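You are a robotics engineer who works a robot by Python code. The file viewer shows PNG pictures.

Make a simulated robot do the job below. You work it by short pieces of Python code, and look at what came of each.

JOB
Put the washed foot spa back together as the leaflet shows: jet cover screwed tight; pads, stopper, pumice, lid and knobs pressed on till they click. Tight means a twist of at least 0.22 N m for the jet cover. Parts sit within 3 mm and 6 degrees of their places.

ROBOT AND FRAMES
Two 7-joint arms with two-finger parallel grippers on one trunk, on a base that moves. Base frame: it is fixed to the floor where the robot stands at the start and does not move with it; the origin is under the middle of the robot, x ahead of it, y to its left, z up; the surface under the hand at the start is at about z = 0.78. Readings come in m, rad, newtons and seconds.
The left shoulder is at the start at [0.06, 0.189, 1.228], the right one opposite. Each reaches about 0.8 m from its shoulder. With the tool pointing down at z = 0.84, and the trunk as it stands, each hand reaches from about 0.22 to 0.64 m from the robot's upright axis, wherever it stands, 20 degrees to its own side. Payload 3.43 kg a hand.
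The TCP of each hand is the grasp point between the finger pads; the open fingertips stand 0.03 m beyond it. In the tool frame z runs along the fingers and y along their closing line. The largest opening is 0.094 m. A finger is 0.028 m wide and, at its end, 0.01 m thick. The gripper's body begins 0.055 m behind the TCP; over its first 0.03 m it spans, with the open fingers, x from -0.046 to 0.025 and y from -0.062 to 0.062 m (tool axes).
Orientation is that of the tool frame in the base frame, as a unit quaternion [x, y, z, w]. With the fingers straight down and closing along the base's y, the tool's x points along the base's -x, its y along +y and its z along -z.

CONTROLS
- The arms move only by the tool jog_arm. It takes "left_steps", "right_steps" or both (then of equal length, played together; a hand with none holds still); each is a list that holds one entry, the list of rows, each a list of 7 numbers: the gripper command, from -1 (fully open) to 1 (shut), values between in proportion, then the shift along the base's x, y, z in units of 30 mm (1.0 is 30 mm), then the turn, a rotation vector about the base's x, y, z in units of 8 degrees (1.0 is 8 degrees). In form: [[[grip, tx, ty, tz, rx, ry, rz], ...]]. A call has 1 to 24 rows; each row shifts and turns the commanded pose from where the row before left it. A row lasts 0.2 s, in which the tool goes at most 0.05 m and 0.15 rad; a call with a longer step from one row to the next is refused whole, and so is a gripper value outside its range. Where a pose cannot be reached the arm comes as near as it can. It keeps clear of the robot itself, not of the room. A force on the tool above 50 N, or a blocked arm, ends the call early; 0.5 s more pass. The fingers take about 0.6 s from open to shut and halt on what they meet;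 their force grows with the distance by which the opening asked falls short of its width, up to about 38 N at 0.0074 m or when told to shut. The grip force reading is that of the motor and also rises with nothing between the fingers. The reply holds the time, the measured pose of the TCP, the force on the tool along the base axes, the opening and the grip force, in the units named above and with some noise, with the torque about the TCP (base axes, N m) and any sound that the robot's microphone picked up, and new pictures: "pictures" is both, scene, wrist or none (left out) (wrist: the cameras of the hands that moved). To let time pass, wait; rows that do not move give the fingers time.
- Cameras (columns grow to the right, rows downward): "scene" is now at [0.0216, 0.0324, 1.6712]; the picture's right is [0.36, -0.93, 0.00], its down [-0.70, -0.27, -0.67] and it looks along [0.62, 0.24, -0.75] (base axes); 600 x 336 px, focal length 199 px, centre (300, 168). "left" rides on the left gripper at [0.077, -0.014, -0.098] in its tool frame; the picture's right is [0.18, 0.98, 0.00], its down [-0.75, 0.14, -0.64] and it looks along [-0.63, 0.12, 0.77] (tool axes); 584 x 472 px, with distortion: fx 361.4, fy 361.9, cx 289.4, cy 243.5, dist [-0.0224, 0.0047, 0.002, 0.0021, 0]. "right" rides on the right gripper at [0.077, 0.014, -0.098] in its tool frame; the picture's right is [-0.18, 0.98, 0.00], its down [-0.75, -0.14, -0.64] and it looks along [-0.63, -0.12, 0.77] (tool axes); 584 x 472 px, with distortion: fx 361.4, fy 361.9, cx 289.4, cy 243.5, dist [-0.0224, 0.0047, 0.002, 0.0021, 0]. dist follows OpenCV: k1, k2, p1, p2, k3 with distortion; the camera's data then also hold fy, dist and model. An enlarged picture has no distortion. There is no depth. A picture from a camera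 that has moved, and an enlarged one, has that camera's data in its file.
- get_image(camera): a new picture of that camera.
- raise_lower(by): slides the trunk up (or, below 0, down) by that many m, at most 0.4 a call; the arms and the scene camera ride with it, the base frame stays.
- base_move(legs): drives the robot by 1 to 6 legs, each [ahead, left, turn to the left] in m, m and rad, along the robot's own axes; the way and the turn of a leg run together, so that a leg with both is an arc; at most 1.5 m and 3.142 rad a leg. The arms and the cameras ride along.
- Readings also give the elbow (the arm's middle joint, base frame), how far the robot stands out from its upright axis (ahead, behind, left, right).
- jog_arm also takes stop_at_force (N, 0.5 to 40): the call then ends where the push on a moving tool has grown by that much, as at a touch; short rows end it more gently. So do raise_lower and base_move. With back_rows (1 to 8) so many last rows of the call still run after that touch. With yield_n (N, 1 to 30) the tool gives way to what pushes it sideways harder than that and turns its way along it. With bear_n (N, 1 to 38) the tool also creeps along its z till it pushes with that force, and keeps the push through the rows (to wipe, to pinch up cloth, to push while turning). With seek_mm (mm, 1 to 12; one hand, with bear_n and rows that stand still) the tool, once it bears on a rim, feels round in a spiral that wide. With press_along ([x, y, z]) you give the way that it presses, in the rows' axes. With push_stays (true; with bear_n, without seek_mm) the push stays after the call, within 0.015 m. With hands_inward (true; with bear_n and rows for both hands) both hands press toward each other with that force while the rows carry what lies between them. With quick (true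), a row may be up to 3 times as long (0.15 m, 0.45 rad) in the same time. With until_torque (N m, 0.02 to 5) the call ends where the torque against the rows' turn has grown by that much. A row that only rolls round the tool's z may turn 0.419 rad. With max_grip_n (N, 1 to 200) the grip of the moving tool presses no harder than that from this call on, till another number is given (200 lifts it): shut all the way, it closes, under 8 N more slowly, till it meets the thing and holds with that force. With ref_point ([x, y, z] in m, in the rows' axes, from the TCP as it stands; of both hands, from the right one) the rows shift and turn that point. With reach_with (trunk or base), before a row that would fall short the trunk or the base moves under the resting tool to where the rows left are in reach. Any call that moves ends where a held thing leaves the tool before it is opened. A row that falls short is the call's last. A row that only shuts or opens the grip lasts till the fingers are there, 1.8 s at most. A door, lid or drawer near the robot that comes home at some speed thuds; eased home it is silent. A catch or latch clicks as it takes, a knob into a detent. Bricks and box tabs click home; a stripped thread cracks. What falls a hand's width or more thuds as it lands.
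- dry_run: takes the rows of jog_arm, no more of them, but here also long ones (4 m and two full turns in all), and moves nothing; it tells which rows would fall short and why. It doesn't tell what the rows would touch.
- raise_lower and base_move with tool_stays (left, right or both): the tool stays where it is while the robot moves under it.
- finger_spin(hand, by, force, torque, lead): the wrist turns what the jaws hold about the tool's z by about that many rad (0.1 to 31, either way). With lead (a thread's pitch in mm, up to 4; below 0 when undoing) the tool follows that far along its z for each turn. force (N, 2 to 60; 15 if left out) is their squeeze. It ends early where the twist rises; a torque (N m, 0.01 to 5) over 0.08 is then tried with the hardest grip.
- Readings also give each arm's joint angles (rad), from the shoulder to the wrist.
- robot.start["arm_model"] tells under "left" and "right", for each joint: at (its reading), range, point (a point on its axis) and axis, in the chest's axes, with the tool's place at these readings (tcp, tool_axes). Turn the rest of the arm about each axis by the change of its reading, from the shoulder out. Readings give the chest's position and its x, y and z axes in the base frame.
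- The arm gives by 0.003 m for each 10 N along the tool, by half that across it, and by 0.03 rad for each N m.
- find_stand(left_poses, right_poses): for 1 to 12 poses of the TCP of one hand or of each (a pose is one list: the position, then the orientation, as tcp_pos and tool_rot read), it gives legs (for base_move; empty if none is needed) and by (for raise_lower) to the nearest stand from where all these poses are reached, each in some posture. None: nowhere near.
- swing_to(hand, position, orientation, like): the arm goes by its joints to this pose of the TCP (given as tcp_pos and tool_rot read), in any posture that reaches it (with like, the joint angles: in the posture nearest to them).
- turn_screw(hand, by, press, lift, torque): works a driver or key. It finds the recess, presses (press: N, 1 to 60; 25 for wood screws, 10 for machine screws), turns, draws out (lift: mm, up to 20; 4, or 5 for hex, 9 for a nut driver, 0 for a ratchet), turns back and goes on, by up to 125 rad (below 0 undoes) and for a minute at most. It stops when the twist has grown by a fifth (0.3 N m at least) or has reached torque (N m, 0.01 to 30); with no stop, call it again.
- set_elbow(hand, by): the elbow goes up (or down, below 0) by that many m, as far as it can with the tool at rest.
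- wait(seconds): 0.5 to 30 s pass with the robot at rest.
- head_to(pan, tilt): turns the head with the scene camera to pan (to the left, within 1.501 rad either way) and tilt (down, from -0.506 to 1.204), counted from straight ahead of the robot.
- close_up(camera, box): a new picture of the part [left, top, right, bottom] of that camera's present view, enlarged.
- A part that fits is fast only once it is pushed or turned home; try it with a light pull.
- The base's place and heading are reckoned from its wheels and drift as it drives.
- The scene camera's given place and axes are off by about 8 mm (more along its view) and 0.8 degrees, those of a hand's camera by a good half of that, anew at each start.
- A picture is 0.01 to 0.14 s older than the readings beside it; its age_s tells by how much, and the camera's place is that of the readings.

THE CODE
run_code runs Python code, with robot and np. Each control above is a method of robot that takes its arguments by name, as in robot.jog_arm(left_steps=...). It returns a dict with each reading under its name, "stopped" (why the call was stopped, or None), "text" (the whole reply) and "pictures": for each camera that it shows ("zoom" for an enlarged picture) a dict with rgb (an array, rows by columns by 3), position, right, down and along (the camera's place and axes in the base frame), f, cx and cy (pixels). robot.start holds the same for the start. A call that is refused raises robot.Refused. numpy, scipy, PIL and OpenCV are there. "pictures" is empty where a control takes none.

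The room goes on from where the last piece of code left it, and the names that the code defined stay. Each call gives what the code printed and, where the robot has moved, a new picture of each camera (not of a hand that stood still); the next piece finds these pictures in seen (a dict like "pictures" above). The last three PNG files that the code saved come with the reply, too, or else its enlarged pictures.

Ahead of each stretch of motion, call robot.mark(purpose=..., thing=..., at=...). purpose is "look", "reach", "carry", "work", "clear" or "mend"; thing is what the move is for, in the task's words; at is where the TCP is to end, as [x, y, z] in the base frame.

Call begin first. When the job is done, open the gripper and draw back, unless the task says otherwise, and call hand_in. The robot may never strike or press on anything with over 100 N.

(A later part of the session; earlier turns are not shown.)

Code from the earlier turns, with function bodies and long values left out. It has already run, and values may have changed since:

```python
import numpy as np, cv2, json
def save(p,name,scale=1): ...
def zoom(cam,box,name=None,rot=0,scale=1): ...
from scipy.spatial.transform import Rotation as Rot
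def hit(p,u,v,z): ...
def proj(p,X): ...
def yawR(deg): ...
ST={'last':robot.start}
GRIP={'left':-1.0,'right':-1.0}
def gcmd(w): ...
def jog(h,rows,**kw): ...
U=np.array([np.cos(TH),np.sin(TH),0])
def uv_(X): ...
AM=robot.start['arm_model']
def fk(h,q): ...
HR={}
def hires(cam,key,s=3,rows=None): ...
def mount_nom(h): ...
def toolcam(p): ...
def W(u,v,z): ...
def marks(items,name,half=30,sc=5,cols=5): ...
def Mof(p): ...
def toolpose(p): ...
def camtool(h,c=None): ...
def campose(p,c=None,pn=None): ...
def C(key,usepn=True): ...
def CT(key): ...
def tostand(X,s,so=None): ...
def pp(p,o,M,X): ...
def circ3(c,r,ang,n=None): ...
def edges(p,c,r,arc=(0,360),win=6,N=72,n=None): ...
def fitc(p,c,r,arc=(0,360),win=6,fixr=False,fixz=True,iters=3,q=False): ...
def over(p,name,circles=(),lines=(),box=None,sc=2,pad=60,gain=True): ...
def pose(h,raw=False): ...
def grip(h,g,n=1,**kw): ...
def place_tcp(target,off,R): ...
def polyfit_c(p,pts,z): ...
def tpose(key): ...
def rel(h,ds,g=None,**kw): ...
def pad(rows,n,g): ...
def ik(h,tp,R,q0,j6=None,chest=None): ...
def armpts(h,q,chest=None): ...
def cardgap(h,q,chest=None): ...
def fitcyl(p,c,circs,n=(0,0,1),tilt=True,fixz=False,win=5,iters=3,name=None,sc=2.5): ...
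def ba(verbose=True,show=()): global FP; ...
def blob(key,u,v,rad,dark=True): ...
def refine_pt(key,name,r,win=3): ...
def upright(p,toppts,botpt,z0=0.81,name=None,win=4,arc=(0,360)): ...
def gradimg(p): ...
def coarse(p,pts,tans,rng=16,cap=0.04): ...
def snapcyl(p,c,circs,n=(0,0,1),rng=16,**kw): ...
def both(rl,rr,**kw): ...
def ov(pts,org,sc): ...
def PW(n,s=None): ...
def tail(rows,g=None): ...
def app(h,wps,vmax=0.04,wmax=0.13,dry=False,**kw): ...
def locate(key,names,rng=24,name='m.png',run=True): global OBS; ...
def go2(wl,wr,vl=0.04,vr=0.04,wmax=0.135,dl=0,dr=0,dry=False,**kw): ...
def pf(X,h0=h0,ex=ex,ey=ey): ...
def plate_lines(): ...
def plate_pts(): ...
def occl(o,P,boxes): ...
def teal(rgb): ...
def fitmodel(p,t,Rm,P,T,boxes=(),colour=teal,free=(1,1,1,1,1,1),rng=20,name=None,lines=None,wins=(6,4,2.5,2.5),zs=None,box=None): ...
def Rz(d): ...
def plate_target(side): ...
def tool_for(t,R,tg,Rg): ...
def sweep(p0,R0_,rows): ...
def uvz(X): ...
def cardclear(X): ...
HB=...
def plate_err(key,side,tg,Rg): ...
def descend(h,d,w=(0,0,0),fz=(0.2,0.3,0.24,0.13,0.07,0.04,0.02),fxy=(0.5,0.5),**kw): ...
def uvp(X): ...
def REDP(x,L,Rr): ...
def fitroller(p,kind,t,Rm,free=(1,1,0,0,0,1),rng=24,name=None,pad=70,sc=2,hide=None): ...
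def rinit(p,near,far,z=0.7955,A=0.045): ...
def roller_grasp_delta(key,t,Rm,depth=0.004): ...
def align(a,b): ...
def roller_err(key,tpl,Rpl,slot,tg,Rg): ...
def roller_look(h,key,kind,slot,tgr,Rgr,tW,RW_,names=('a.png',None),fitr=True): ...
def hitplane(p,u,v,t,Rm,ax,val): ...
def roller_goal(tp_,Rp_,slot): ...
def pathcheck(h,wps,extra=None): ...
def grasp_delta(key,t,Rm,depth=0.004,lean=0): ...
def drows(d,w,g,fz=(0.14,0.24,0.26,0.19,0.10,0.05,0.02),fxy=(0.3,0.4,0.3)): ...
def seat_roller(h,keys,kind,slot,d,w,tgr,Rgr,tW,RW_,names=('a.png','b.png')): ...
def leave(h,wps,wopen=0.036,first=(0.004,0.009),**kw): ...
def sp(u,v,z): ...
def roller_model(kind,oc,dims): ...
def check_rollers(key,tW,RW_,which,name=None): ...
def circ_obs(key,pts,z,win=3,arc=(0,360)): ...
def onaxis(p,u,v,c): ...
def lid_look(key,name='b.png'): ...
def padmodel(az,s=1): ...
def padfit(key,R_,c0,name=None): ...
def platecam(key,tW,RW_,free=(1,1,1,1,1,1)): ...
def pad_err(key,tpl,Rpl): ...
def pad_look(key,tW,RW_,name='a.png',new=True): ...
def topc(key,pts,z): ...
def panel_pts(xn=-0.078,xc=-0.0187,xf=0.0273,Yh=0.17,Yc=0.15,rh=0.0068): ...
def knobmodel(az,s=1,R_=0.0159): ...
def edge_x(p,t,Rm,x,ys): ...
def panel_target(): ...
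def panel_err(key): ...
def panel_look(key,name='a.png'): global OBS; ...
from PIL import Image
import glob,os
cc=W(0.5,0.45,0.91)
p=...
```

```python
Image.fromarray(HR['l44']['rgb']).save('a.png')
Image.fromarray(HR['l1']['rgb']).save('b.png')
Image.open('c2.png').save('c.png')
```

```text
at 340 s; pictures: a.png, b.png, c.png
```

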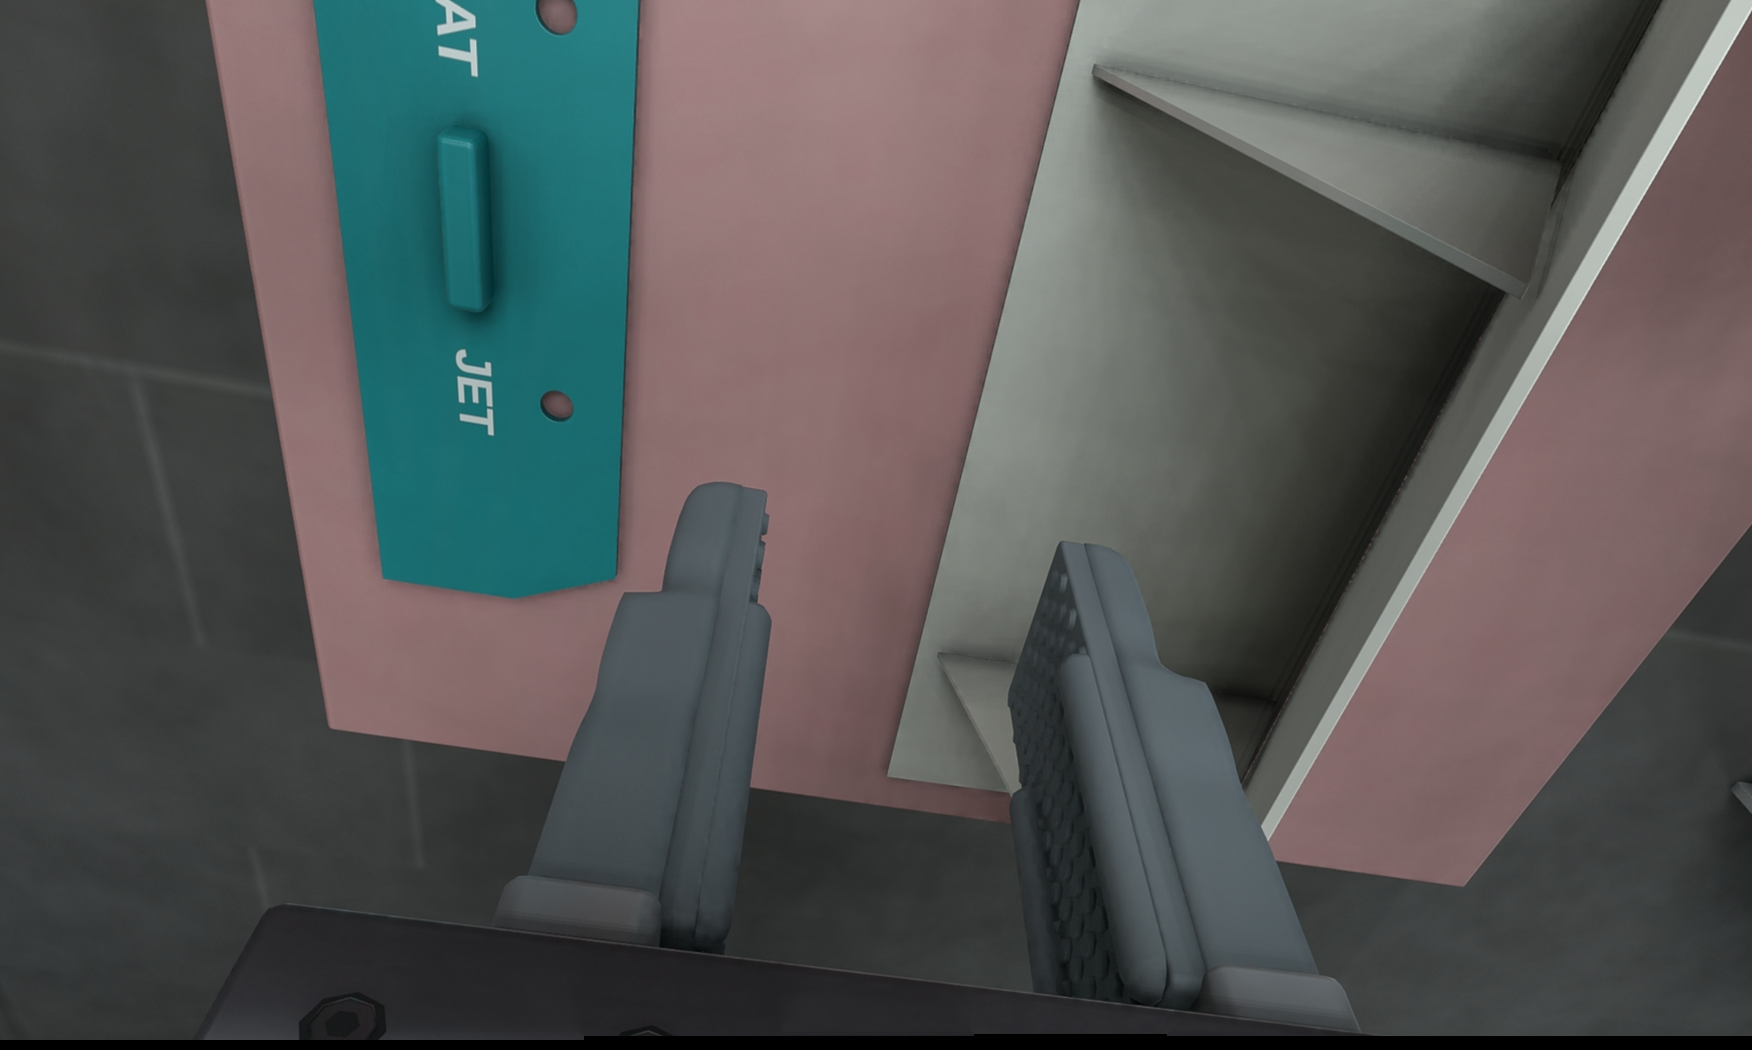

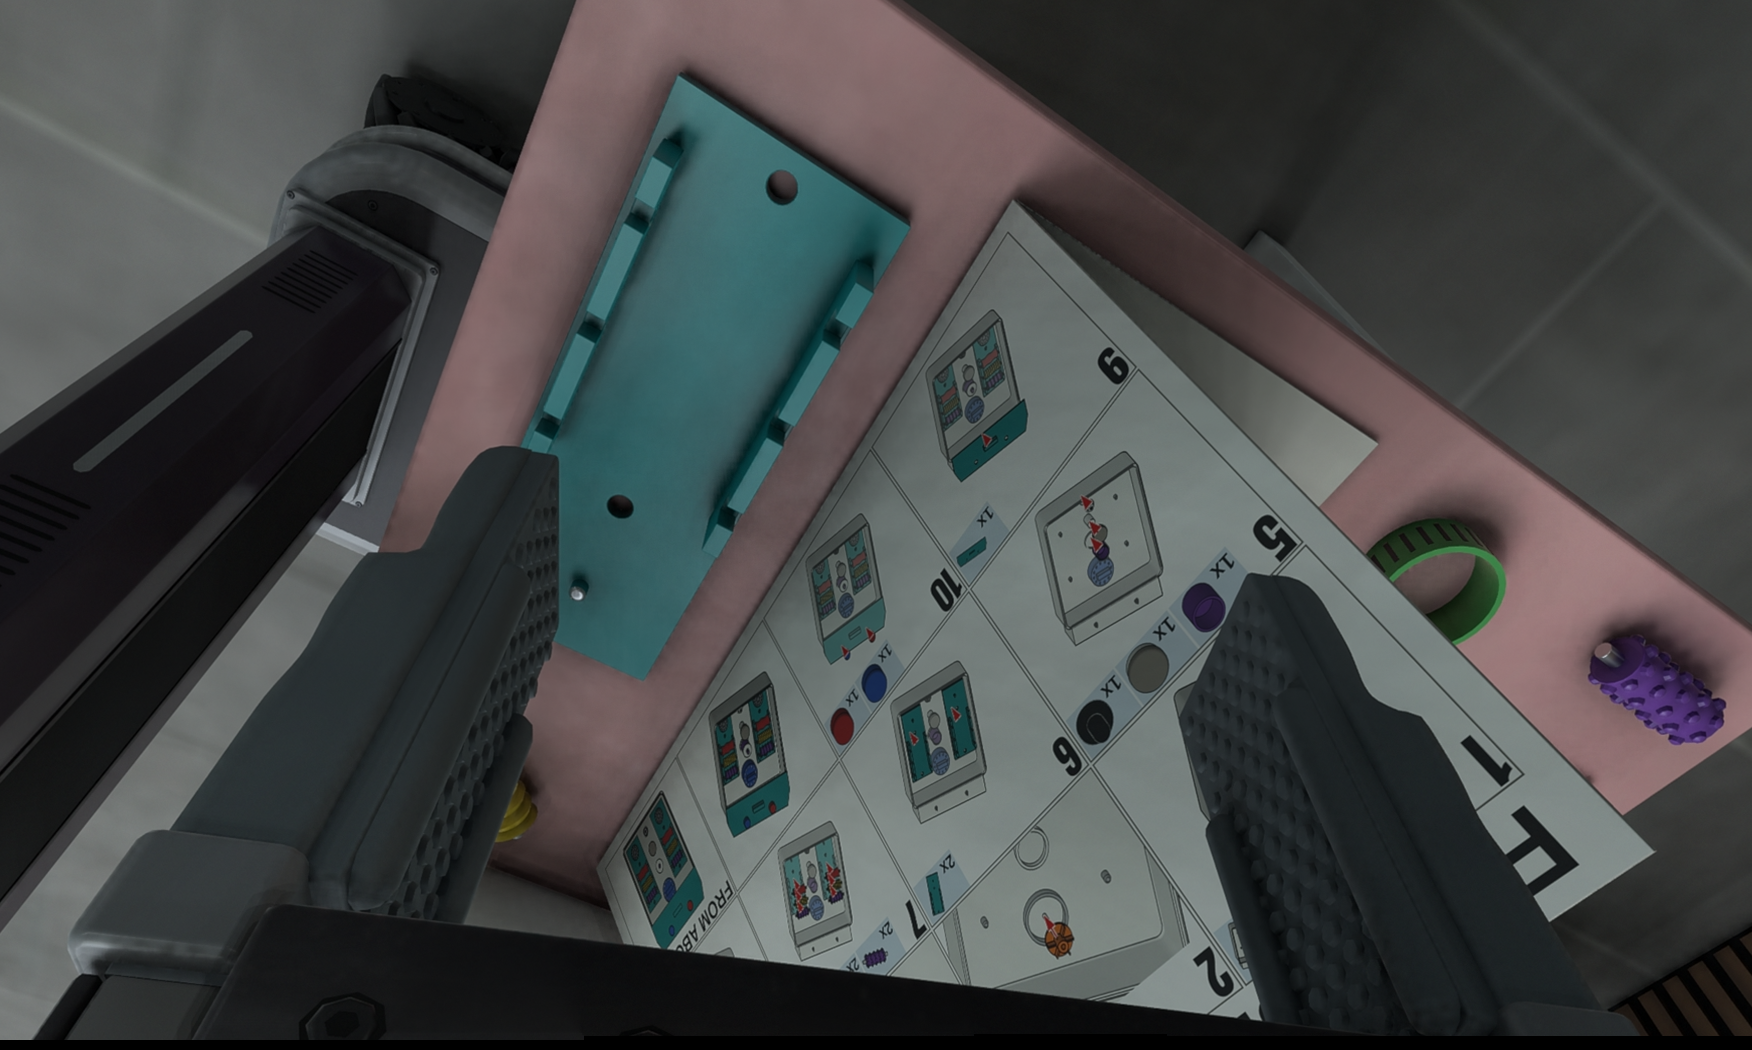

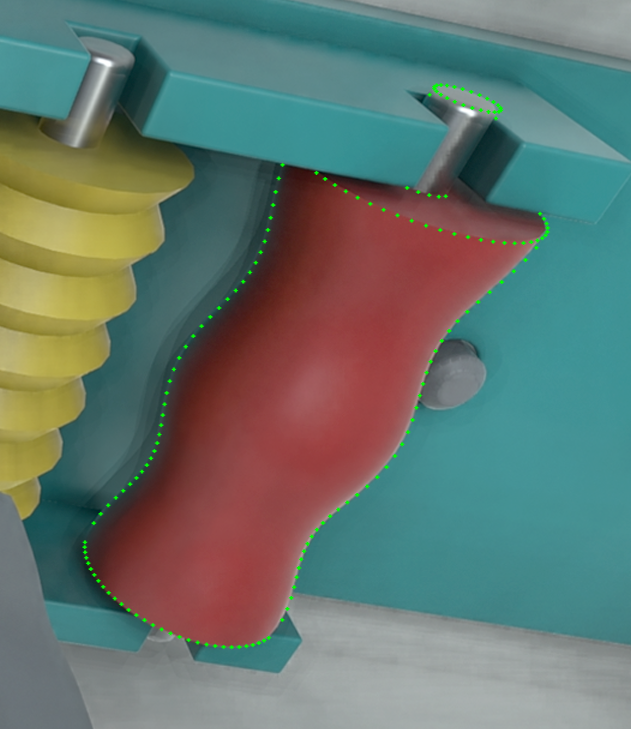

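```python
p=C('r64')
c0=hit(p,283,846,0.798);print(c0,uvp(c0))
c0[2]=0.780
az=np.degrees(np.arctan2(*(np.array(p['position'])-c0)[1::-1]))
cr,_=snapcyl(p,c0,knobmodel(az,1),tilt=False,fixz=True,name='a.png',sc=4)
print(uvp(cr))
for px in [(498,716),(515,712),(790,766),(1020,856)]:
    print(px,uvp(hit(p,*px,0.780)))
print(uvp(PW('shL')),uvp(PW('shR')))
print(HB)
```

```text
[0.7273 0.1745 0.798 ] [ 0.7472 -0.0341  0.798 ]
coarse -8 8 0.040
cyl [0.7271 0.1793 0.78  ] tilt deg [ 0. -0.] inl 0.64 99
a.png box [166, 719, 408, 943] sc 4.00
[ 0.7484 -0.0293  0.78  ]
(498, 716) [ 0.7015 -0.103   0.78  ]
(515, 712) [ 0.6973 -0.107   0.78  ]
(790, 766) [ 0.6126 -0.1268  0.78  ]
(1020, 856) [ 0.5237 -0.1265  0.78  ]
[0.6703 0.1094 0.8967] [ 0.6709 -0.0304  0.8974]
[[-0.046 -0.065 -0.055]
 [-0.046 -0.065 -0.085]
 [-0.046 -0.065 -0.125]
 [-0.046  0.    -0.055]
 [-0.046  0.    -0.085]
 [-0.046  0.    -0.125]
 [-0.046  0.065 -0.055]
 [-0.046  0.065 -0.085]
 [-0.046  0.065 -0.125]
 [-0.01  -0.065 -0.055]
 [-0.01  -0.065 -0.085]
 [-0.01  -0.065 -0.125]
 [-0.01   0.    -0.055]
 [-0.01   0.    -0.085]
 [-0.01   0.    -0.125]
 [-0.01   0.065 -0.055]
 [-0.01   0.065 -0.085]
 [-0.01   0.065 -0.125]
 [ 0.025 -0.065 -0.055]
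 [ 0.025 -0.065 -0.085]
 [ 0.025 -0.065 -0.125]
 [ 0.025  0.    -0.055]
 [ 0.025  0.    -0.085]
 [ 0.025  0.    -0.125]
 [ 0.025  0.065 -0.055]
 [ 0.025  0.065 -0.085]
 [ 0.025  0.065 -0.125]
 [ 0.057 -0.035 -0.133]
 [ 0.057 -0.035 -0.078]
 [ 0.057  0.035 -0.133]
 [ 0.057  0.035 -0.078]
 [ 0.107 -0.035 -0.133]
 [ 0.107 -0.035 -0.078]
 [ 0.107  0.035 -0.133]
 [ 0.107  0.035 -0.078]]
at 340 s; pictures: a.png
```

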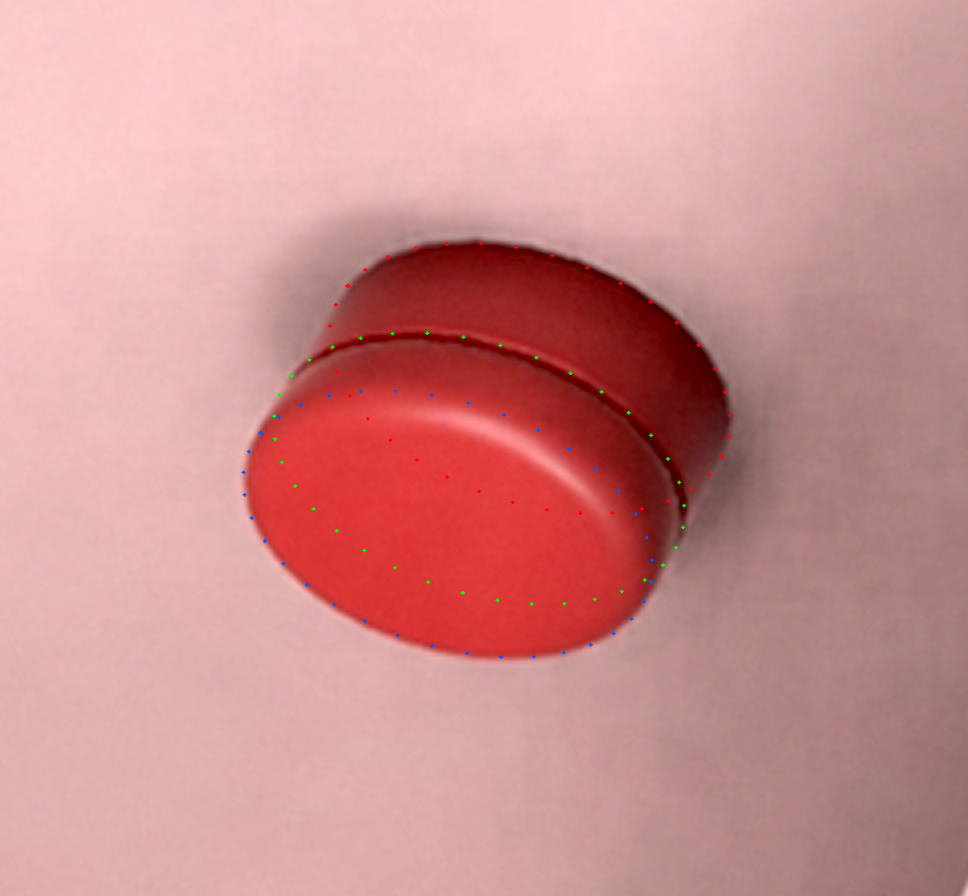

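```python
p=C('l51')
for px in [(1603,0),(1380,432),(1157,862)]:
    print(px,uvp(hit(p,*px,0.8866)))
def leanR(yaw,lean):
    # body leans outward (toward the camera side) by lean deg
    return yawR(yaw)*Rot.from_euler('y',-lean,degrees=True)
print(leanR(196.1,5).apply([0,0,-1])@U)
for lean in (0,3):
    Rk=leanR(196.1,lean)
    wps=[(W(0.645,0.038,0.945),yawR(-80),gcmd(0.03)),(W(0.765,-0.029,0.935),Rk,gcmd(0.046)),(W(0.7535,-0.0293,0.814),Rk,gcmd(0.046))]
    app('left',wps,dry=True)
    pathcheck('left',wps)
print(AM['left']['range'])
```

```text
(1603, 0) [0.6978 0.1215 0.8866]
(1380, 432) [0.6981 0.0736 0.8866]
(1157, 862) [ 0.6983 -0.0094  0.8866]
0.08715574274765817
19 every row is in reach
[0.6436 0.038  0.9363] hand 0.099 arm [0.315 0.231 0.21  0.208] e 0.000 [-0.62  0.63  0.61  1.51  0.01  0.39 -1.04]
[0.6521 0.0341 0.9444] hand 0.107 arm [0.32  0.241 0.218 0.214] e 0.000 [-0.61  0.63  0.59  1.49  0.    0.43 -1.17]
[0.6622 0.0284 0.9436] hand 0.125 arm [0.319 0.248 0.226 0.223] e 0.000 [-0.61  0.66  0.57  1.45  0.    0.46 -1.29]
[0.6722 0.0228 0.9427] hand 0.145 arm [0.318 0.256 0.235 0.232] e 0.000 [-0.61  0.7   0.55  1.41  0.    0.49 -1.42]
[0.6823 0.0172 0.9419] hand 0.168 arm [0.317 0.264 0.244 0.241] e 0.000 [-0.61  0.74  0.52  1.36  0.    0.52 -1.54]
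[0.6924 0.0115 0.941 ] hand 0.181 arm [0.315 0.271 0.253 0.251] e 0.000 [-0.6   0.77  0.5   1.32  0.    0.55 -1.67]
[0.7025 0.0059 0.9402] hand 0.191 arm [0.314 0.278 0.263 0.26 ] e 0.000 [-0.6   0.81  0.47  1.27  0.    0.59 -1.79]
[0.7126 0.0003 0.9394] hand 0.202 arm [0.313 0.284 0.272 0.27 ] e 0.000 [-0.6   0.85  0.45  1.22  0.    0.62 -1.92]
[ 0.7227 -0.0054  0.9385] hand 0.215 arm [0.311 0.29  0.282 0.28 ] e 0.000 [-0.6   0.9   0.42  1.17  0.    0.66 -2.04]
[ 0.7328 -0.011   0.9377] hand 0.222 arm [0.31  0.295 0.292 0.29 ] e 0.000 [-0.6   0.94  0.39  1.12  0.    0.69 -2.17]
[ 0.7429 -0.0167  0.9368] hand 0.226 arm [0.307 0.298 0.302 0.3  ] e 0.000 [-0.59  0.99  0.36  1.06  0.    0.73 -2.29]
[ 0.753  -0.0223  0.936 ] hand 0.232 arm [0.302 0.301 0.312 0.31 ] e 0.000 [-0.59  1.04  0.32  1.    0.    0.77 -2.42]
[ 0.7631 -0.0279  0.9352] hand 0.240 arm [0.296 0.301 0.322 0.32 ] e 0.000 [-0.59  1.1   0.29  0.94  0.    0.82 -2.54]
[ 0.7621 -0.0291  0.9045] hand 0.240 arm [0.277 0.286 0.321 0.321] e 0.000 [-0.59  1.18  0.28  0.89  0.    0.79 -2.56]
[ 0.7585 -0.0292  0.8668] hand 0.243 arm [0.254 0.267 0.319 0.321] e 0.000 [-0.6   1.28  0.28  0.83  0.    0.76 -2.56]
[ 0.7549 -0.0293  0.8291] hand 0.252 arm [0.229 0.247 0.317 0.326] e 0.000 [-0.6   1.4   0.25  0.75  0.    0.74 -2.56]
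[ 0.7542 -0.0293  0.8215] hand 0.254 arm [0.223 0.243 0.317 0.327] e 0.000 [-0.6   1.42  0.25  0.74  0.    0.73 -2.55]
[ 0.7538 -0.0293  0.817 ] hand 0.255 arm [0.22  0.241 0.317 0.328] e 0.000 [-0.6   1.44  0.24  0.72  0.    0.73 -2.55]
[ 0.7535 -0.0293  0.814 ] hand 0.256 arm [0.218 0.239 0.317 0.329] e 0.000 [-0.6   1.45  0.24  0.72  0.    0.73 -2.55]
19 every row is in reach
[0.6436 0.038  0.9363] hand 0.099 arm [0.315 0.231 0.21  0.208] e 0.000 [-0.62  0.63  0.61  1.51  0.01  0.39 -1.04]
[0.6521 0.0341 0.9444] hand 0.107 arm [0.32  0.241 0.218 0.214] e 0.000 [-0.61  0.63  0.59  1.49  0.01  0.43 -1.18]
[0.6622 0.0284 0.9436] hand 0.125 arm [0.318 0.248 0.226 0.223] e 0.000 [-0.61  0.67  0.57  1.45  0.02  0.46 -1.31]
[0.6722 0.0228 0.9427] hand 0.146 arm [0.317 0.256 0.235 0.232] e 0.000 [-0.6   0.7   0.54  1.4   0.03  0.5  -1.45]
[0.6823 0.0172 0.9419] hand 0.169 arm [0.315 0.263 0.244 0.241] e 0.000 [-0.6   0.74  0.52  1.35  0.03  0.53 -1.58]
[0.6924 0.0115 0.941 ] hand 0.181 arm [0.314 0.271 0.253 0.251] e 0.000 [-0.6   0.78  0.5   1.3   0.04  0.57 -1.71]
[0.7025 0.0059 0.9402] hand 0.191 arm [0.312 0.278 0.263 0.26 ] e 0.000 [-0.59  0.82  0.47  1.25  0.04  0.61 -1.84]
[0.7126 0.0003 0.9394] hand 0.203 arm [0.311 0.285 0.273 0.27 ] e 0.000 [-0.59  0.87  0.44  1.2   0.04  0.65 -1.96]
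[ 0.7227 -0.0054  0.9385] hand 0.215 arm [0.309 0.29  0.283 0.281] e 0.000 [-0.59  0.91  0.41  1.14  0.04  0.7  -2.09]
[ 0.7328 -0.011   0.9377] hand 0.222 arm [0.307 0.295 0.293 0.291] e 0.000 [-0.58  0.96  0.38  1.09  0.04  0.74 -2.21]
[ 0.7429 -0.0166  0.9368] hand 0.227 arm [0.303 0.298 0.304 0.302] e 0.000 [-0.58  1.02  0.34  1.02  0.04  0.79 -2.33]
[ 0.753  -0.0223  0.936 ] hand 0.234 arm [0.297 0.3   0.315 0.312] e 0.000 [-0.58  1.07  0.3   0.96  0.04  0.84 -2.45]
[ 0.7631 -0.0279  0.9352] hand 0.243 arm [0.288 0.299 0.326 0.323] e 0.000 [-0.58  1.14  0.26  0.88  0.04  0.9  -2.58]
[ 0.7621 -0.0291  0.9046] hand 0.244 arm [0.269 0.283 0.325 0.325] e 0.000 [-0.58  1.22  0.25  0.83  0.04  0.88 -2.6 ]
[ 0.7585 -0.0292  0.8668] hand 0.246 arm [0.245 0.263 0.324 0.325] e 0.000 [-0.59  1.33  0.24  0.77  0.04  0.84 -2.6 ]
[ 0.7549 -0.0293  0.8291] hand 0.255 arm [0.219 0.243 0.323 0.33 ] e 0.000 [-0.59  1.45  0.21  0.69  0.04  0.83 -2.59]
[ 0.7542 -0.0293  0.8215] hand 0.257 arm [0.214 0.239 0.323 0.331] e 0.000 [-0.59  1.48  0.21  0.67  0.04  0.83 -2.59]
[ 0.7538 -0.0293  0.817 ] hand 0.258 arm [0.21  0.237 0.323 0.332] e 0.000 [-0.59  1.5   0.2   0.66  0.04  0.83 -2.59]
[ 0.7535 -0.0293  0.814 ] hand 0.259 arm [0.208 0.235 0.323 0.333] e 0.000 [-0.59  1.51  0.2   0.65  0.04  0.83 -2.59]
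[[-2.25147, 2.25147], [-0.31416, 2.70526], [-0.45379, 1.65806], [0.03491, 2.56563], [-2.86234, 2.86234], [-2.00713, 0.95993], [-3.00197, 3.00197]]
at 340 s; pictures: scene
```

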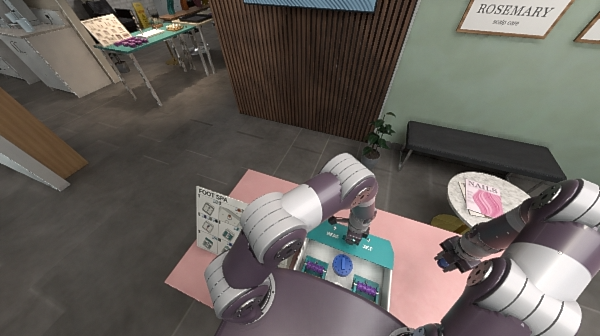

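```python
Rk=yawR(196.1)
robot.mark(purpose='clear',thing='panel',at=[float(x) for x in pose('left')[0]+[0,0,0.025]])
rows=leave('left',[(W(0.660,0.030,0.950),yawR(-88),gcmd(0.032)),(W(0.762,-0.029,0.930),Rk,gcmd(0.046)),(W(0.760,-0.0293,0.848),Rk,gcmd(0.046))],wopen=0.028,first=(0.004,0.009,0.012))
print(len(rows),ST['last']['left_force'],ST['last']['left_wrist_torque'])
robot.mark(purpose='reach',thing='red knob',at=[float(x) for x in W(0.7535,-0.0293,0.814)])
r=jog('left',rows)
p=hires('left','l52');Image.fromarray(p['rgb']).save('a.png')
```

```text
[340.6] left p=[0.6059 0.2152 0.917 ] ypr=[-73.3  -0.1   0.1] F=[0.0, 1.0, 0.6] T=[0.04, -0.02, -0.01] w=0.0283 ff=0.0 stop=None left joints allow a turn about the tool's z of: [1.92, -3.84]
21 [0.0, 1.0, 0.6] [0.04, -0.02, -0.01]
[345.8] left p=[0.7395 0.1843 0.8469] ypr=[-164.4   -0.1    0.1] F=[0.9, -0.2, -0.8] T=[-0.01, -0.03, -0.01] w=0.0455 ff=0.1 stop=None left joints allow a turn about the tool's z of: [0.349, -5.585]
at 346 s; pictures: scene, left, a.png
```

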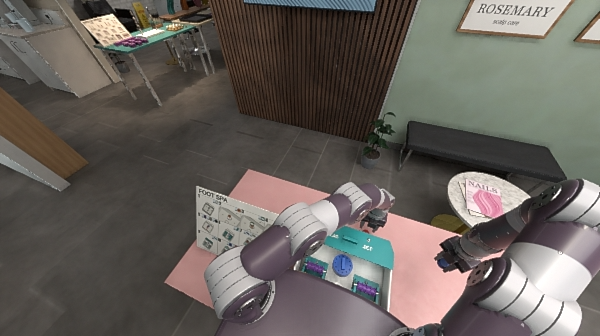

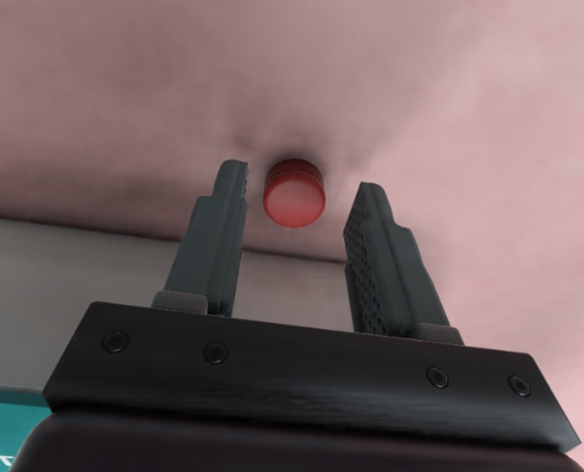

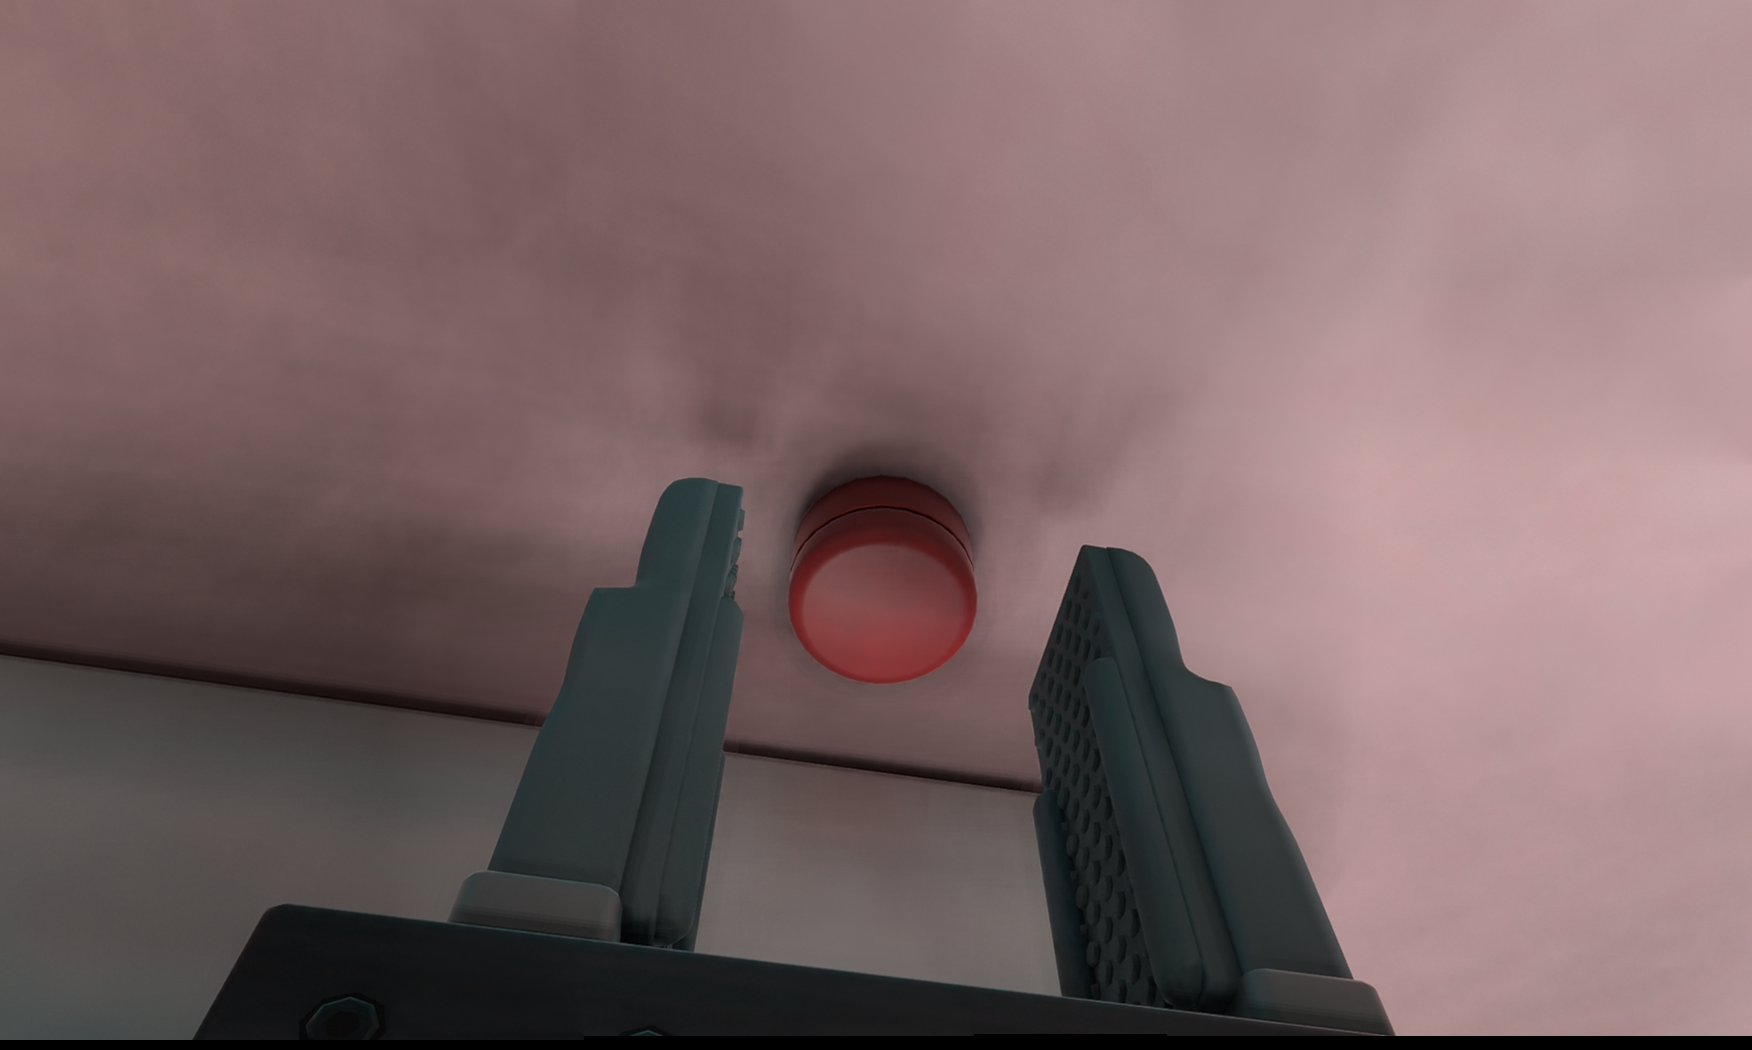

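```python
p=C('l52')
az=np.degrees(np.arctan2(*(np.array(p['position'])-cr)[1::-1]))
cr2,_=snapcyl(p,cr,knobmodel(az,1),tilt=False,name='a.png',sc=4)
print(uvp(cr2))
for px in [(0,655),(540,727),(1040,793)]:
    print(px,uvp(hit(p,*px,cr2[2]+0.001)))
z=zoom('left',[0,360,140,472],'b.png')
pl=seen['left']
print(uvp(pose('left')[0]))
for px in [(0,388),(40,392)]:
    print(px,uvp(hit(pl,*px,0.8825)))
```

```text
coarse -3 16 0.037
cyl [0.7245 0.1785 0.7817] tilt deg [-0. -0.] inl 0.98 99
a.png box [728, 415, 1035, 742] sc 3.36
[ 0.7455 -0.0294  0.7817]
(0, 655) [0.6946 0.1334 0.7827]
(540, 727) [0.6949 0.0314 0.7827]
(1040, 793) [ 0.6955 -0.0728  0.7827]
[ 0.7609 -0.0284  0.8489]
(0, 388) [0.7003 0.066  0.8825]
(40, 392) [0.7001 0.0523 0.8825]
at 346 s; pictures: a.png, b.png
```

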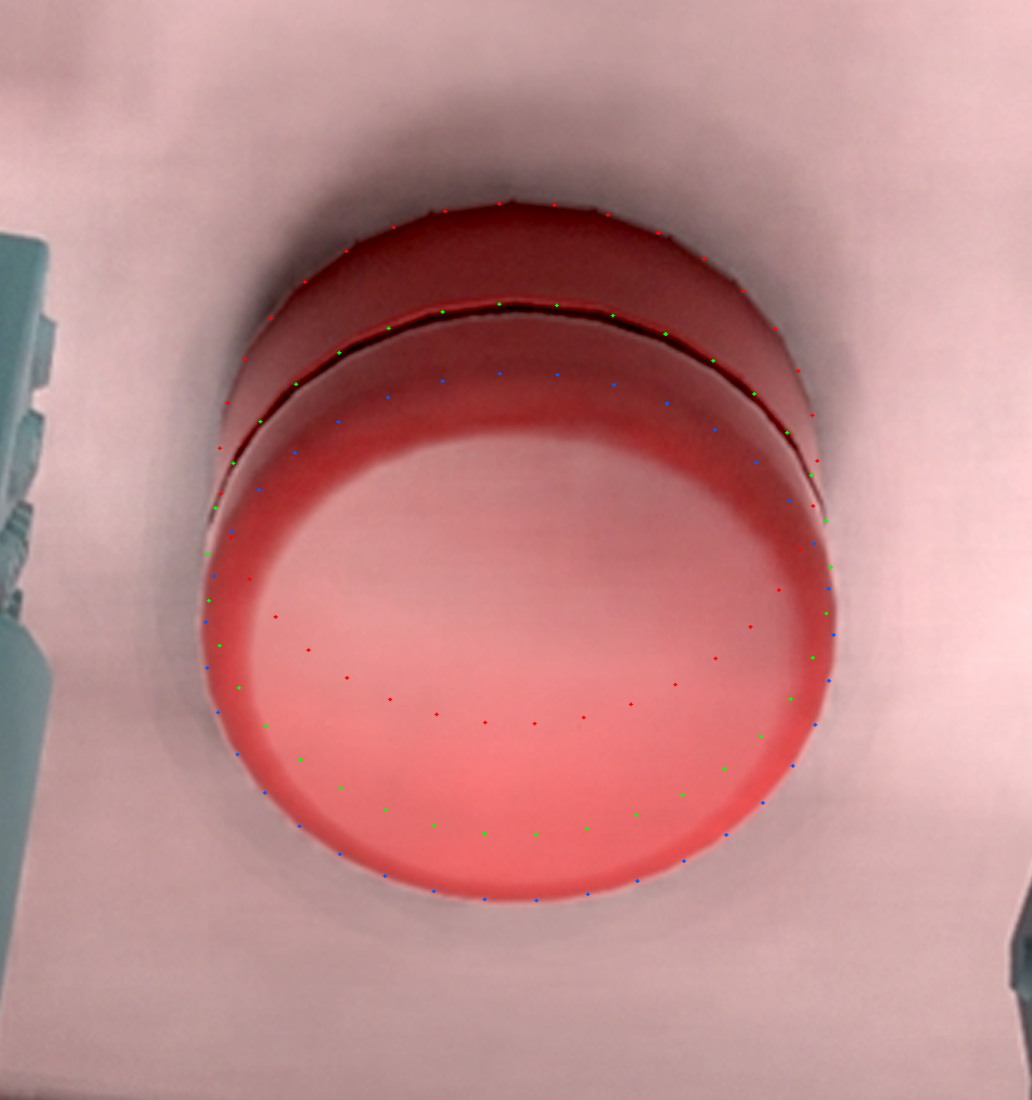

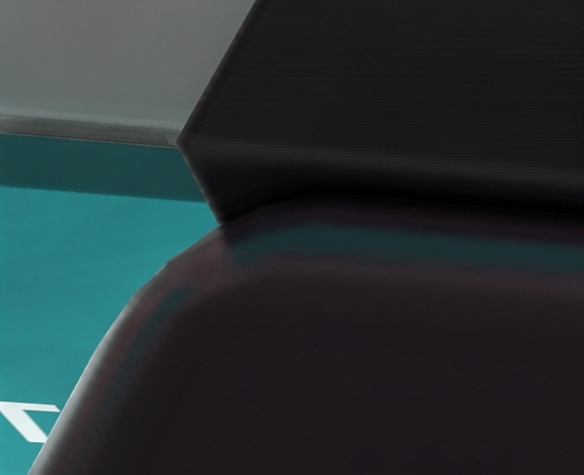

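```python
tp,R=tpose('l52')
tgt=cr2+0.0058*np.r_[U[:2],0]+[0,0,0.0332]
d=tgt-tp;print(d,uvp(tp))
robot.mark(purpose='reach',thing='red knob',at=[float(x) for x in pose('left')[0]+d])
r=jog('left',drows(d,[0,0,0.3],GRIP['left']),stop_at_force=6)
if not r['stopped']:
    r=grip('left',1.0,1,max_grip_n=36)
p=hires('left','l53');Image.fromarray(p['rgb']).save('a.png')
```

```text
[-0.0089 -0.0036 -0.034 ] [ 0.7609 -0.0284  0.8489]
[348.0] left p=[0.7291 0.1802 0.8129] ypr=[-163.8   -0.     0.3] F=[0.5, 0.7, 0.5] T=[0.0, -0.01, -0.02] w=0.0455 ff=0.1 stop=None left joints allow a turn about the tool's z of: [0.349, -5.411]
[348.6] left p=[0.7312 0.1799 0.8131] ypr=[-163.8   -0.1    0.2] F=[-0.3, -0.1, -0.4] T=[-0.01, -0.01, 0.0] w=0.031 ff=38.3 stop=None left joints allow a turn about the tool's z of: [0.349, -5.411]
at 349 s; pictures: scene, left, a.png
```

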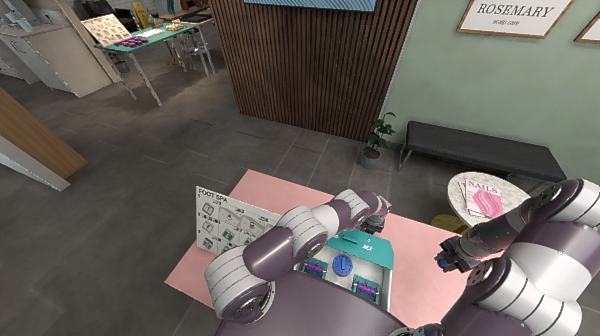

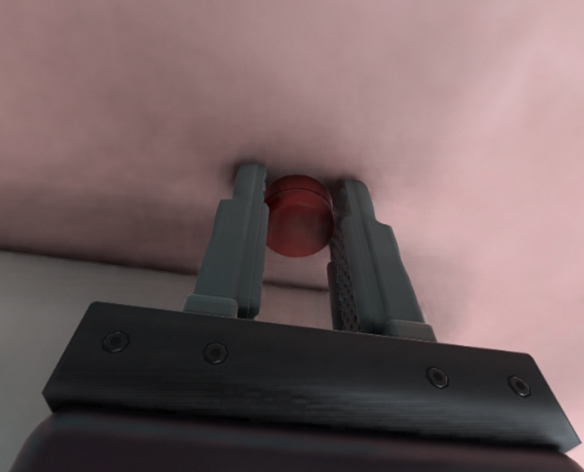

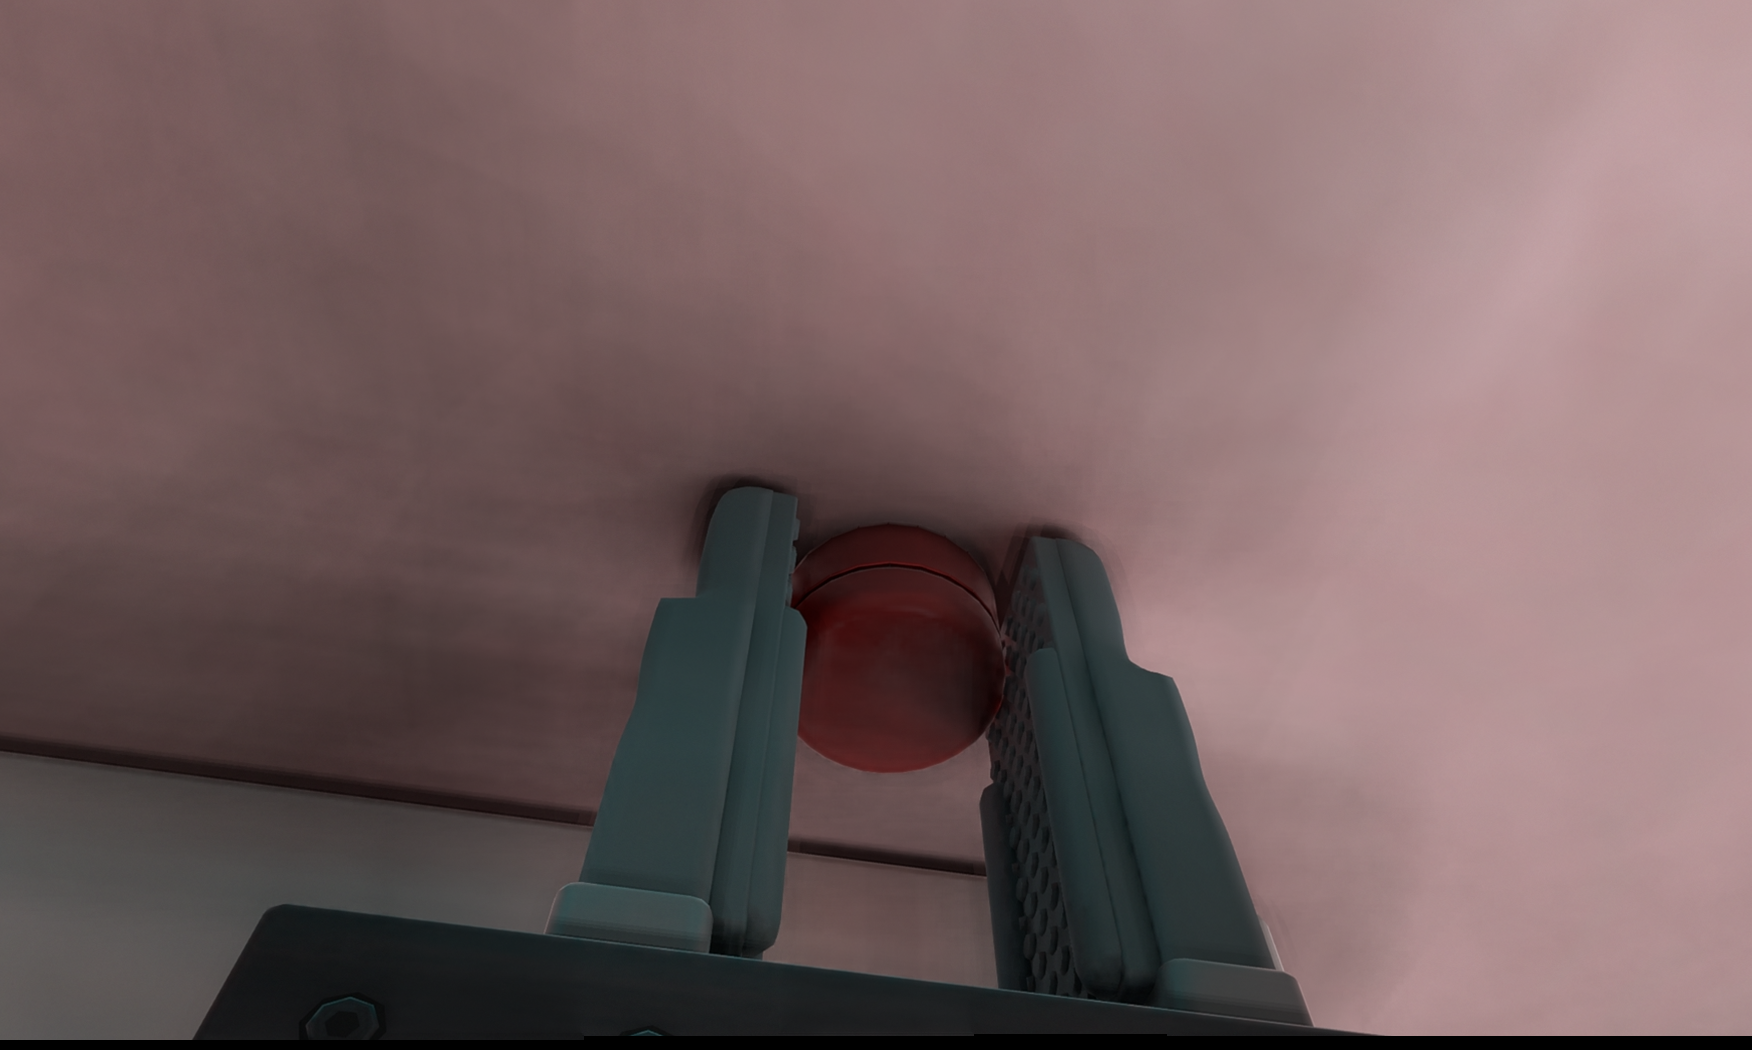

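```python
crt,_=snapcyl(CT('l53'),np.array([-0.0058,0,0.0332]),knobmodel(0,-1),tilt=False,name='b.png',sc=3)
sh=PW('shL');Rk=yawR(196.1)
tH=sh+[0,0,0.040]-Rk.apply(crt);tH[2]-=0.001
print(uvp(tH))
wps=[(W(0.7545,-0.0293,0.85),Rk,None),(W(0.752,-0.022,0.945),Rk,None),(W(0.715,0.05,0.975),Rk,None),(tH,Rk,None)]
robot.mark(purpose='carry',thing='red knob',at=[float(x) for x in tH-[0,0,0.049]])
r=app('left',wps)
p=hires('left','l54');Image.fromarray(p['rgb']).save('a.png')
```

```text
coarse -1 -1 0.038
cyl [-0.0054  0.      0.0328] tilt deg [0. 0.] inl 0.99 90
b.png box [715, 463, 1063, 831] sc 2.99
[0.6757 0.1095 0.9685]
[351.3] left p=[0.618  0.2917 0.9687] ypr=[-163.9   -0.2   -0. ] F=[-0.7, -0.3, -0.9] T=[-0.01, -0.03, 0.03] w=0.031 ff=38.0 stop=None left joints allow a turn about the tool's z of: [0.175, -5.76]
at 351 s; pictures: scene, left, b.png, a.png
```

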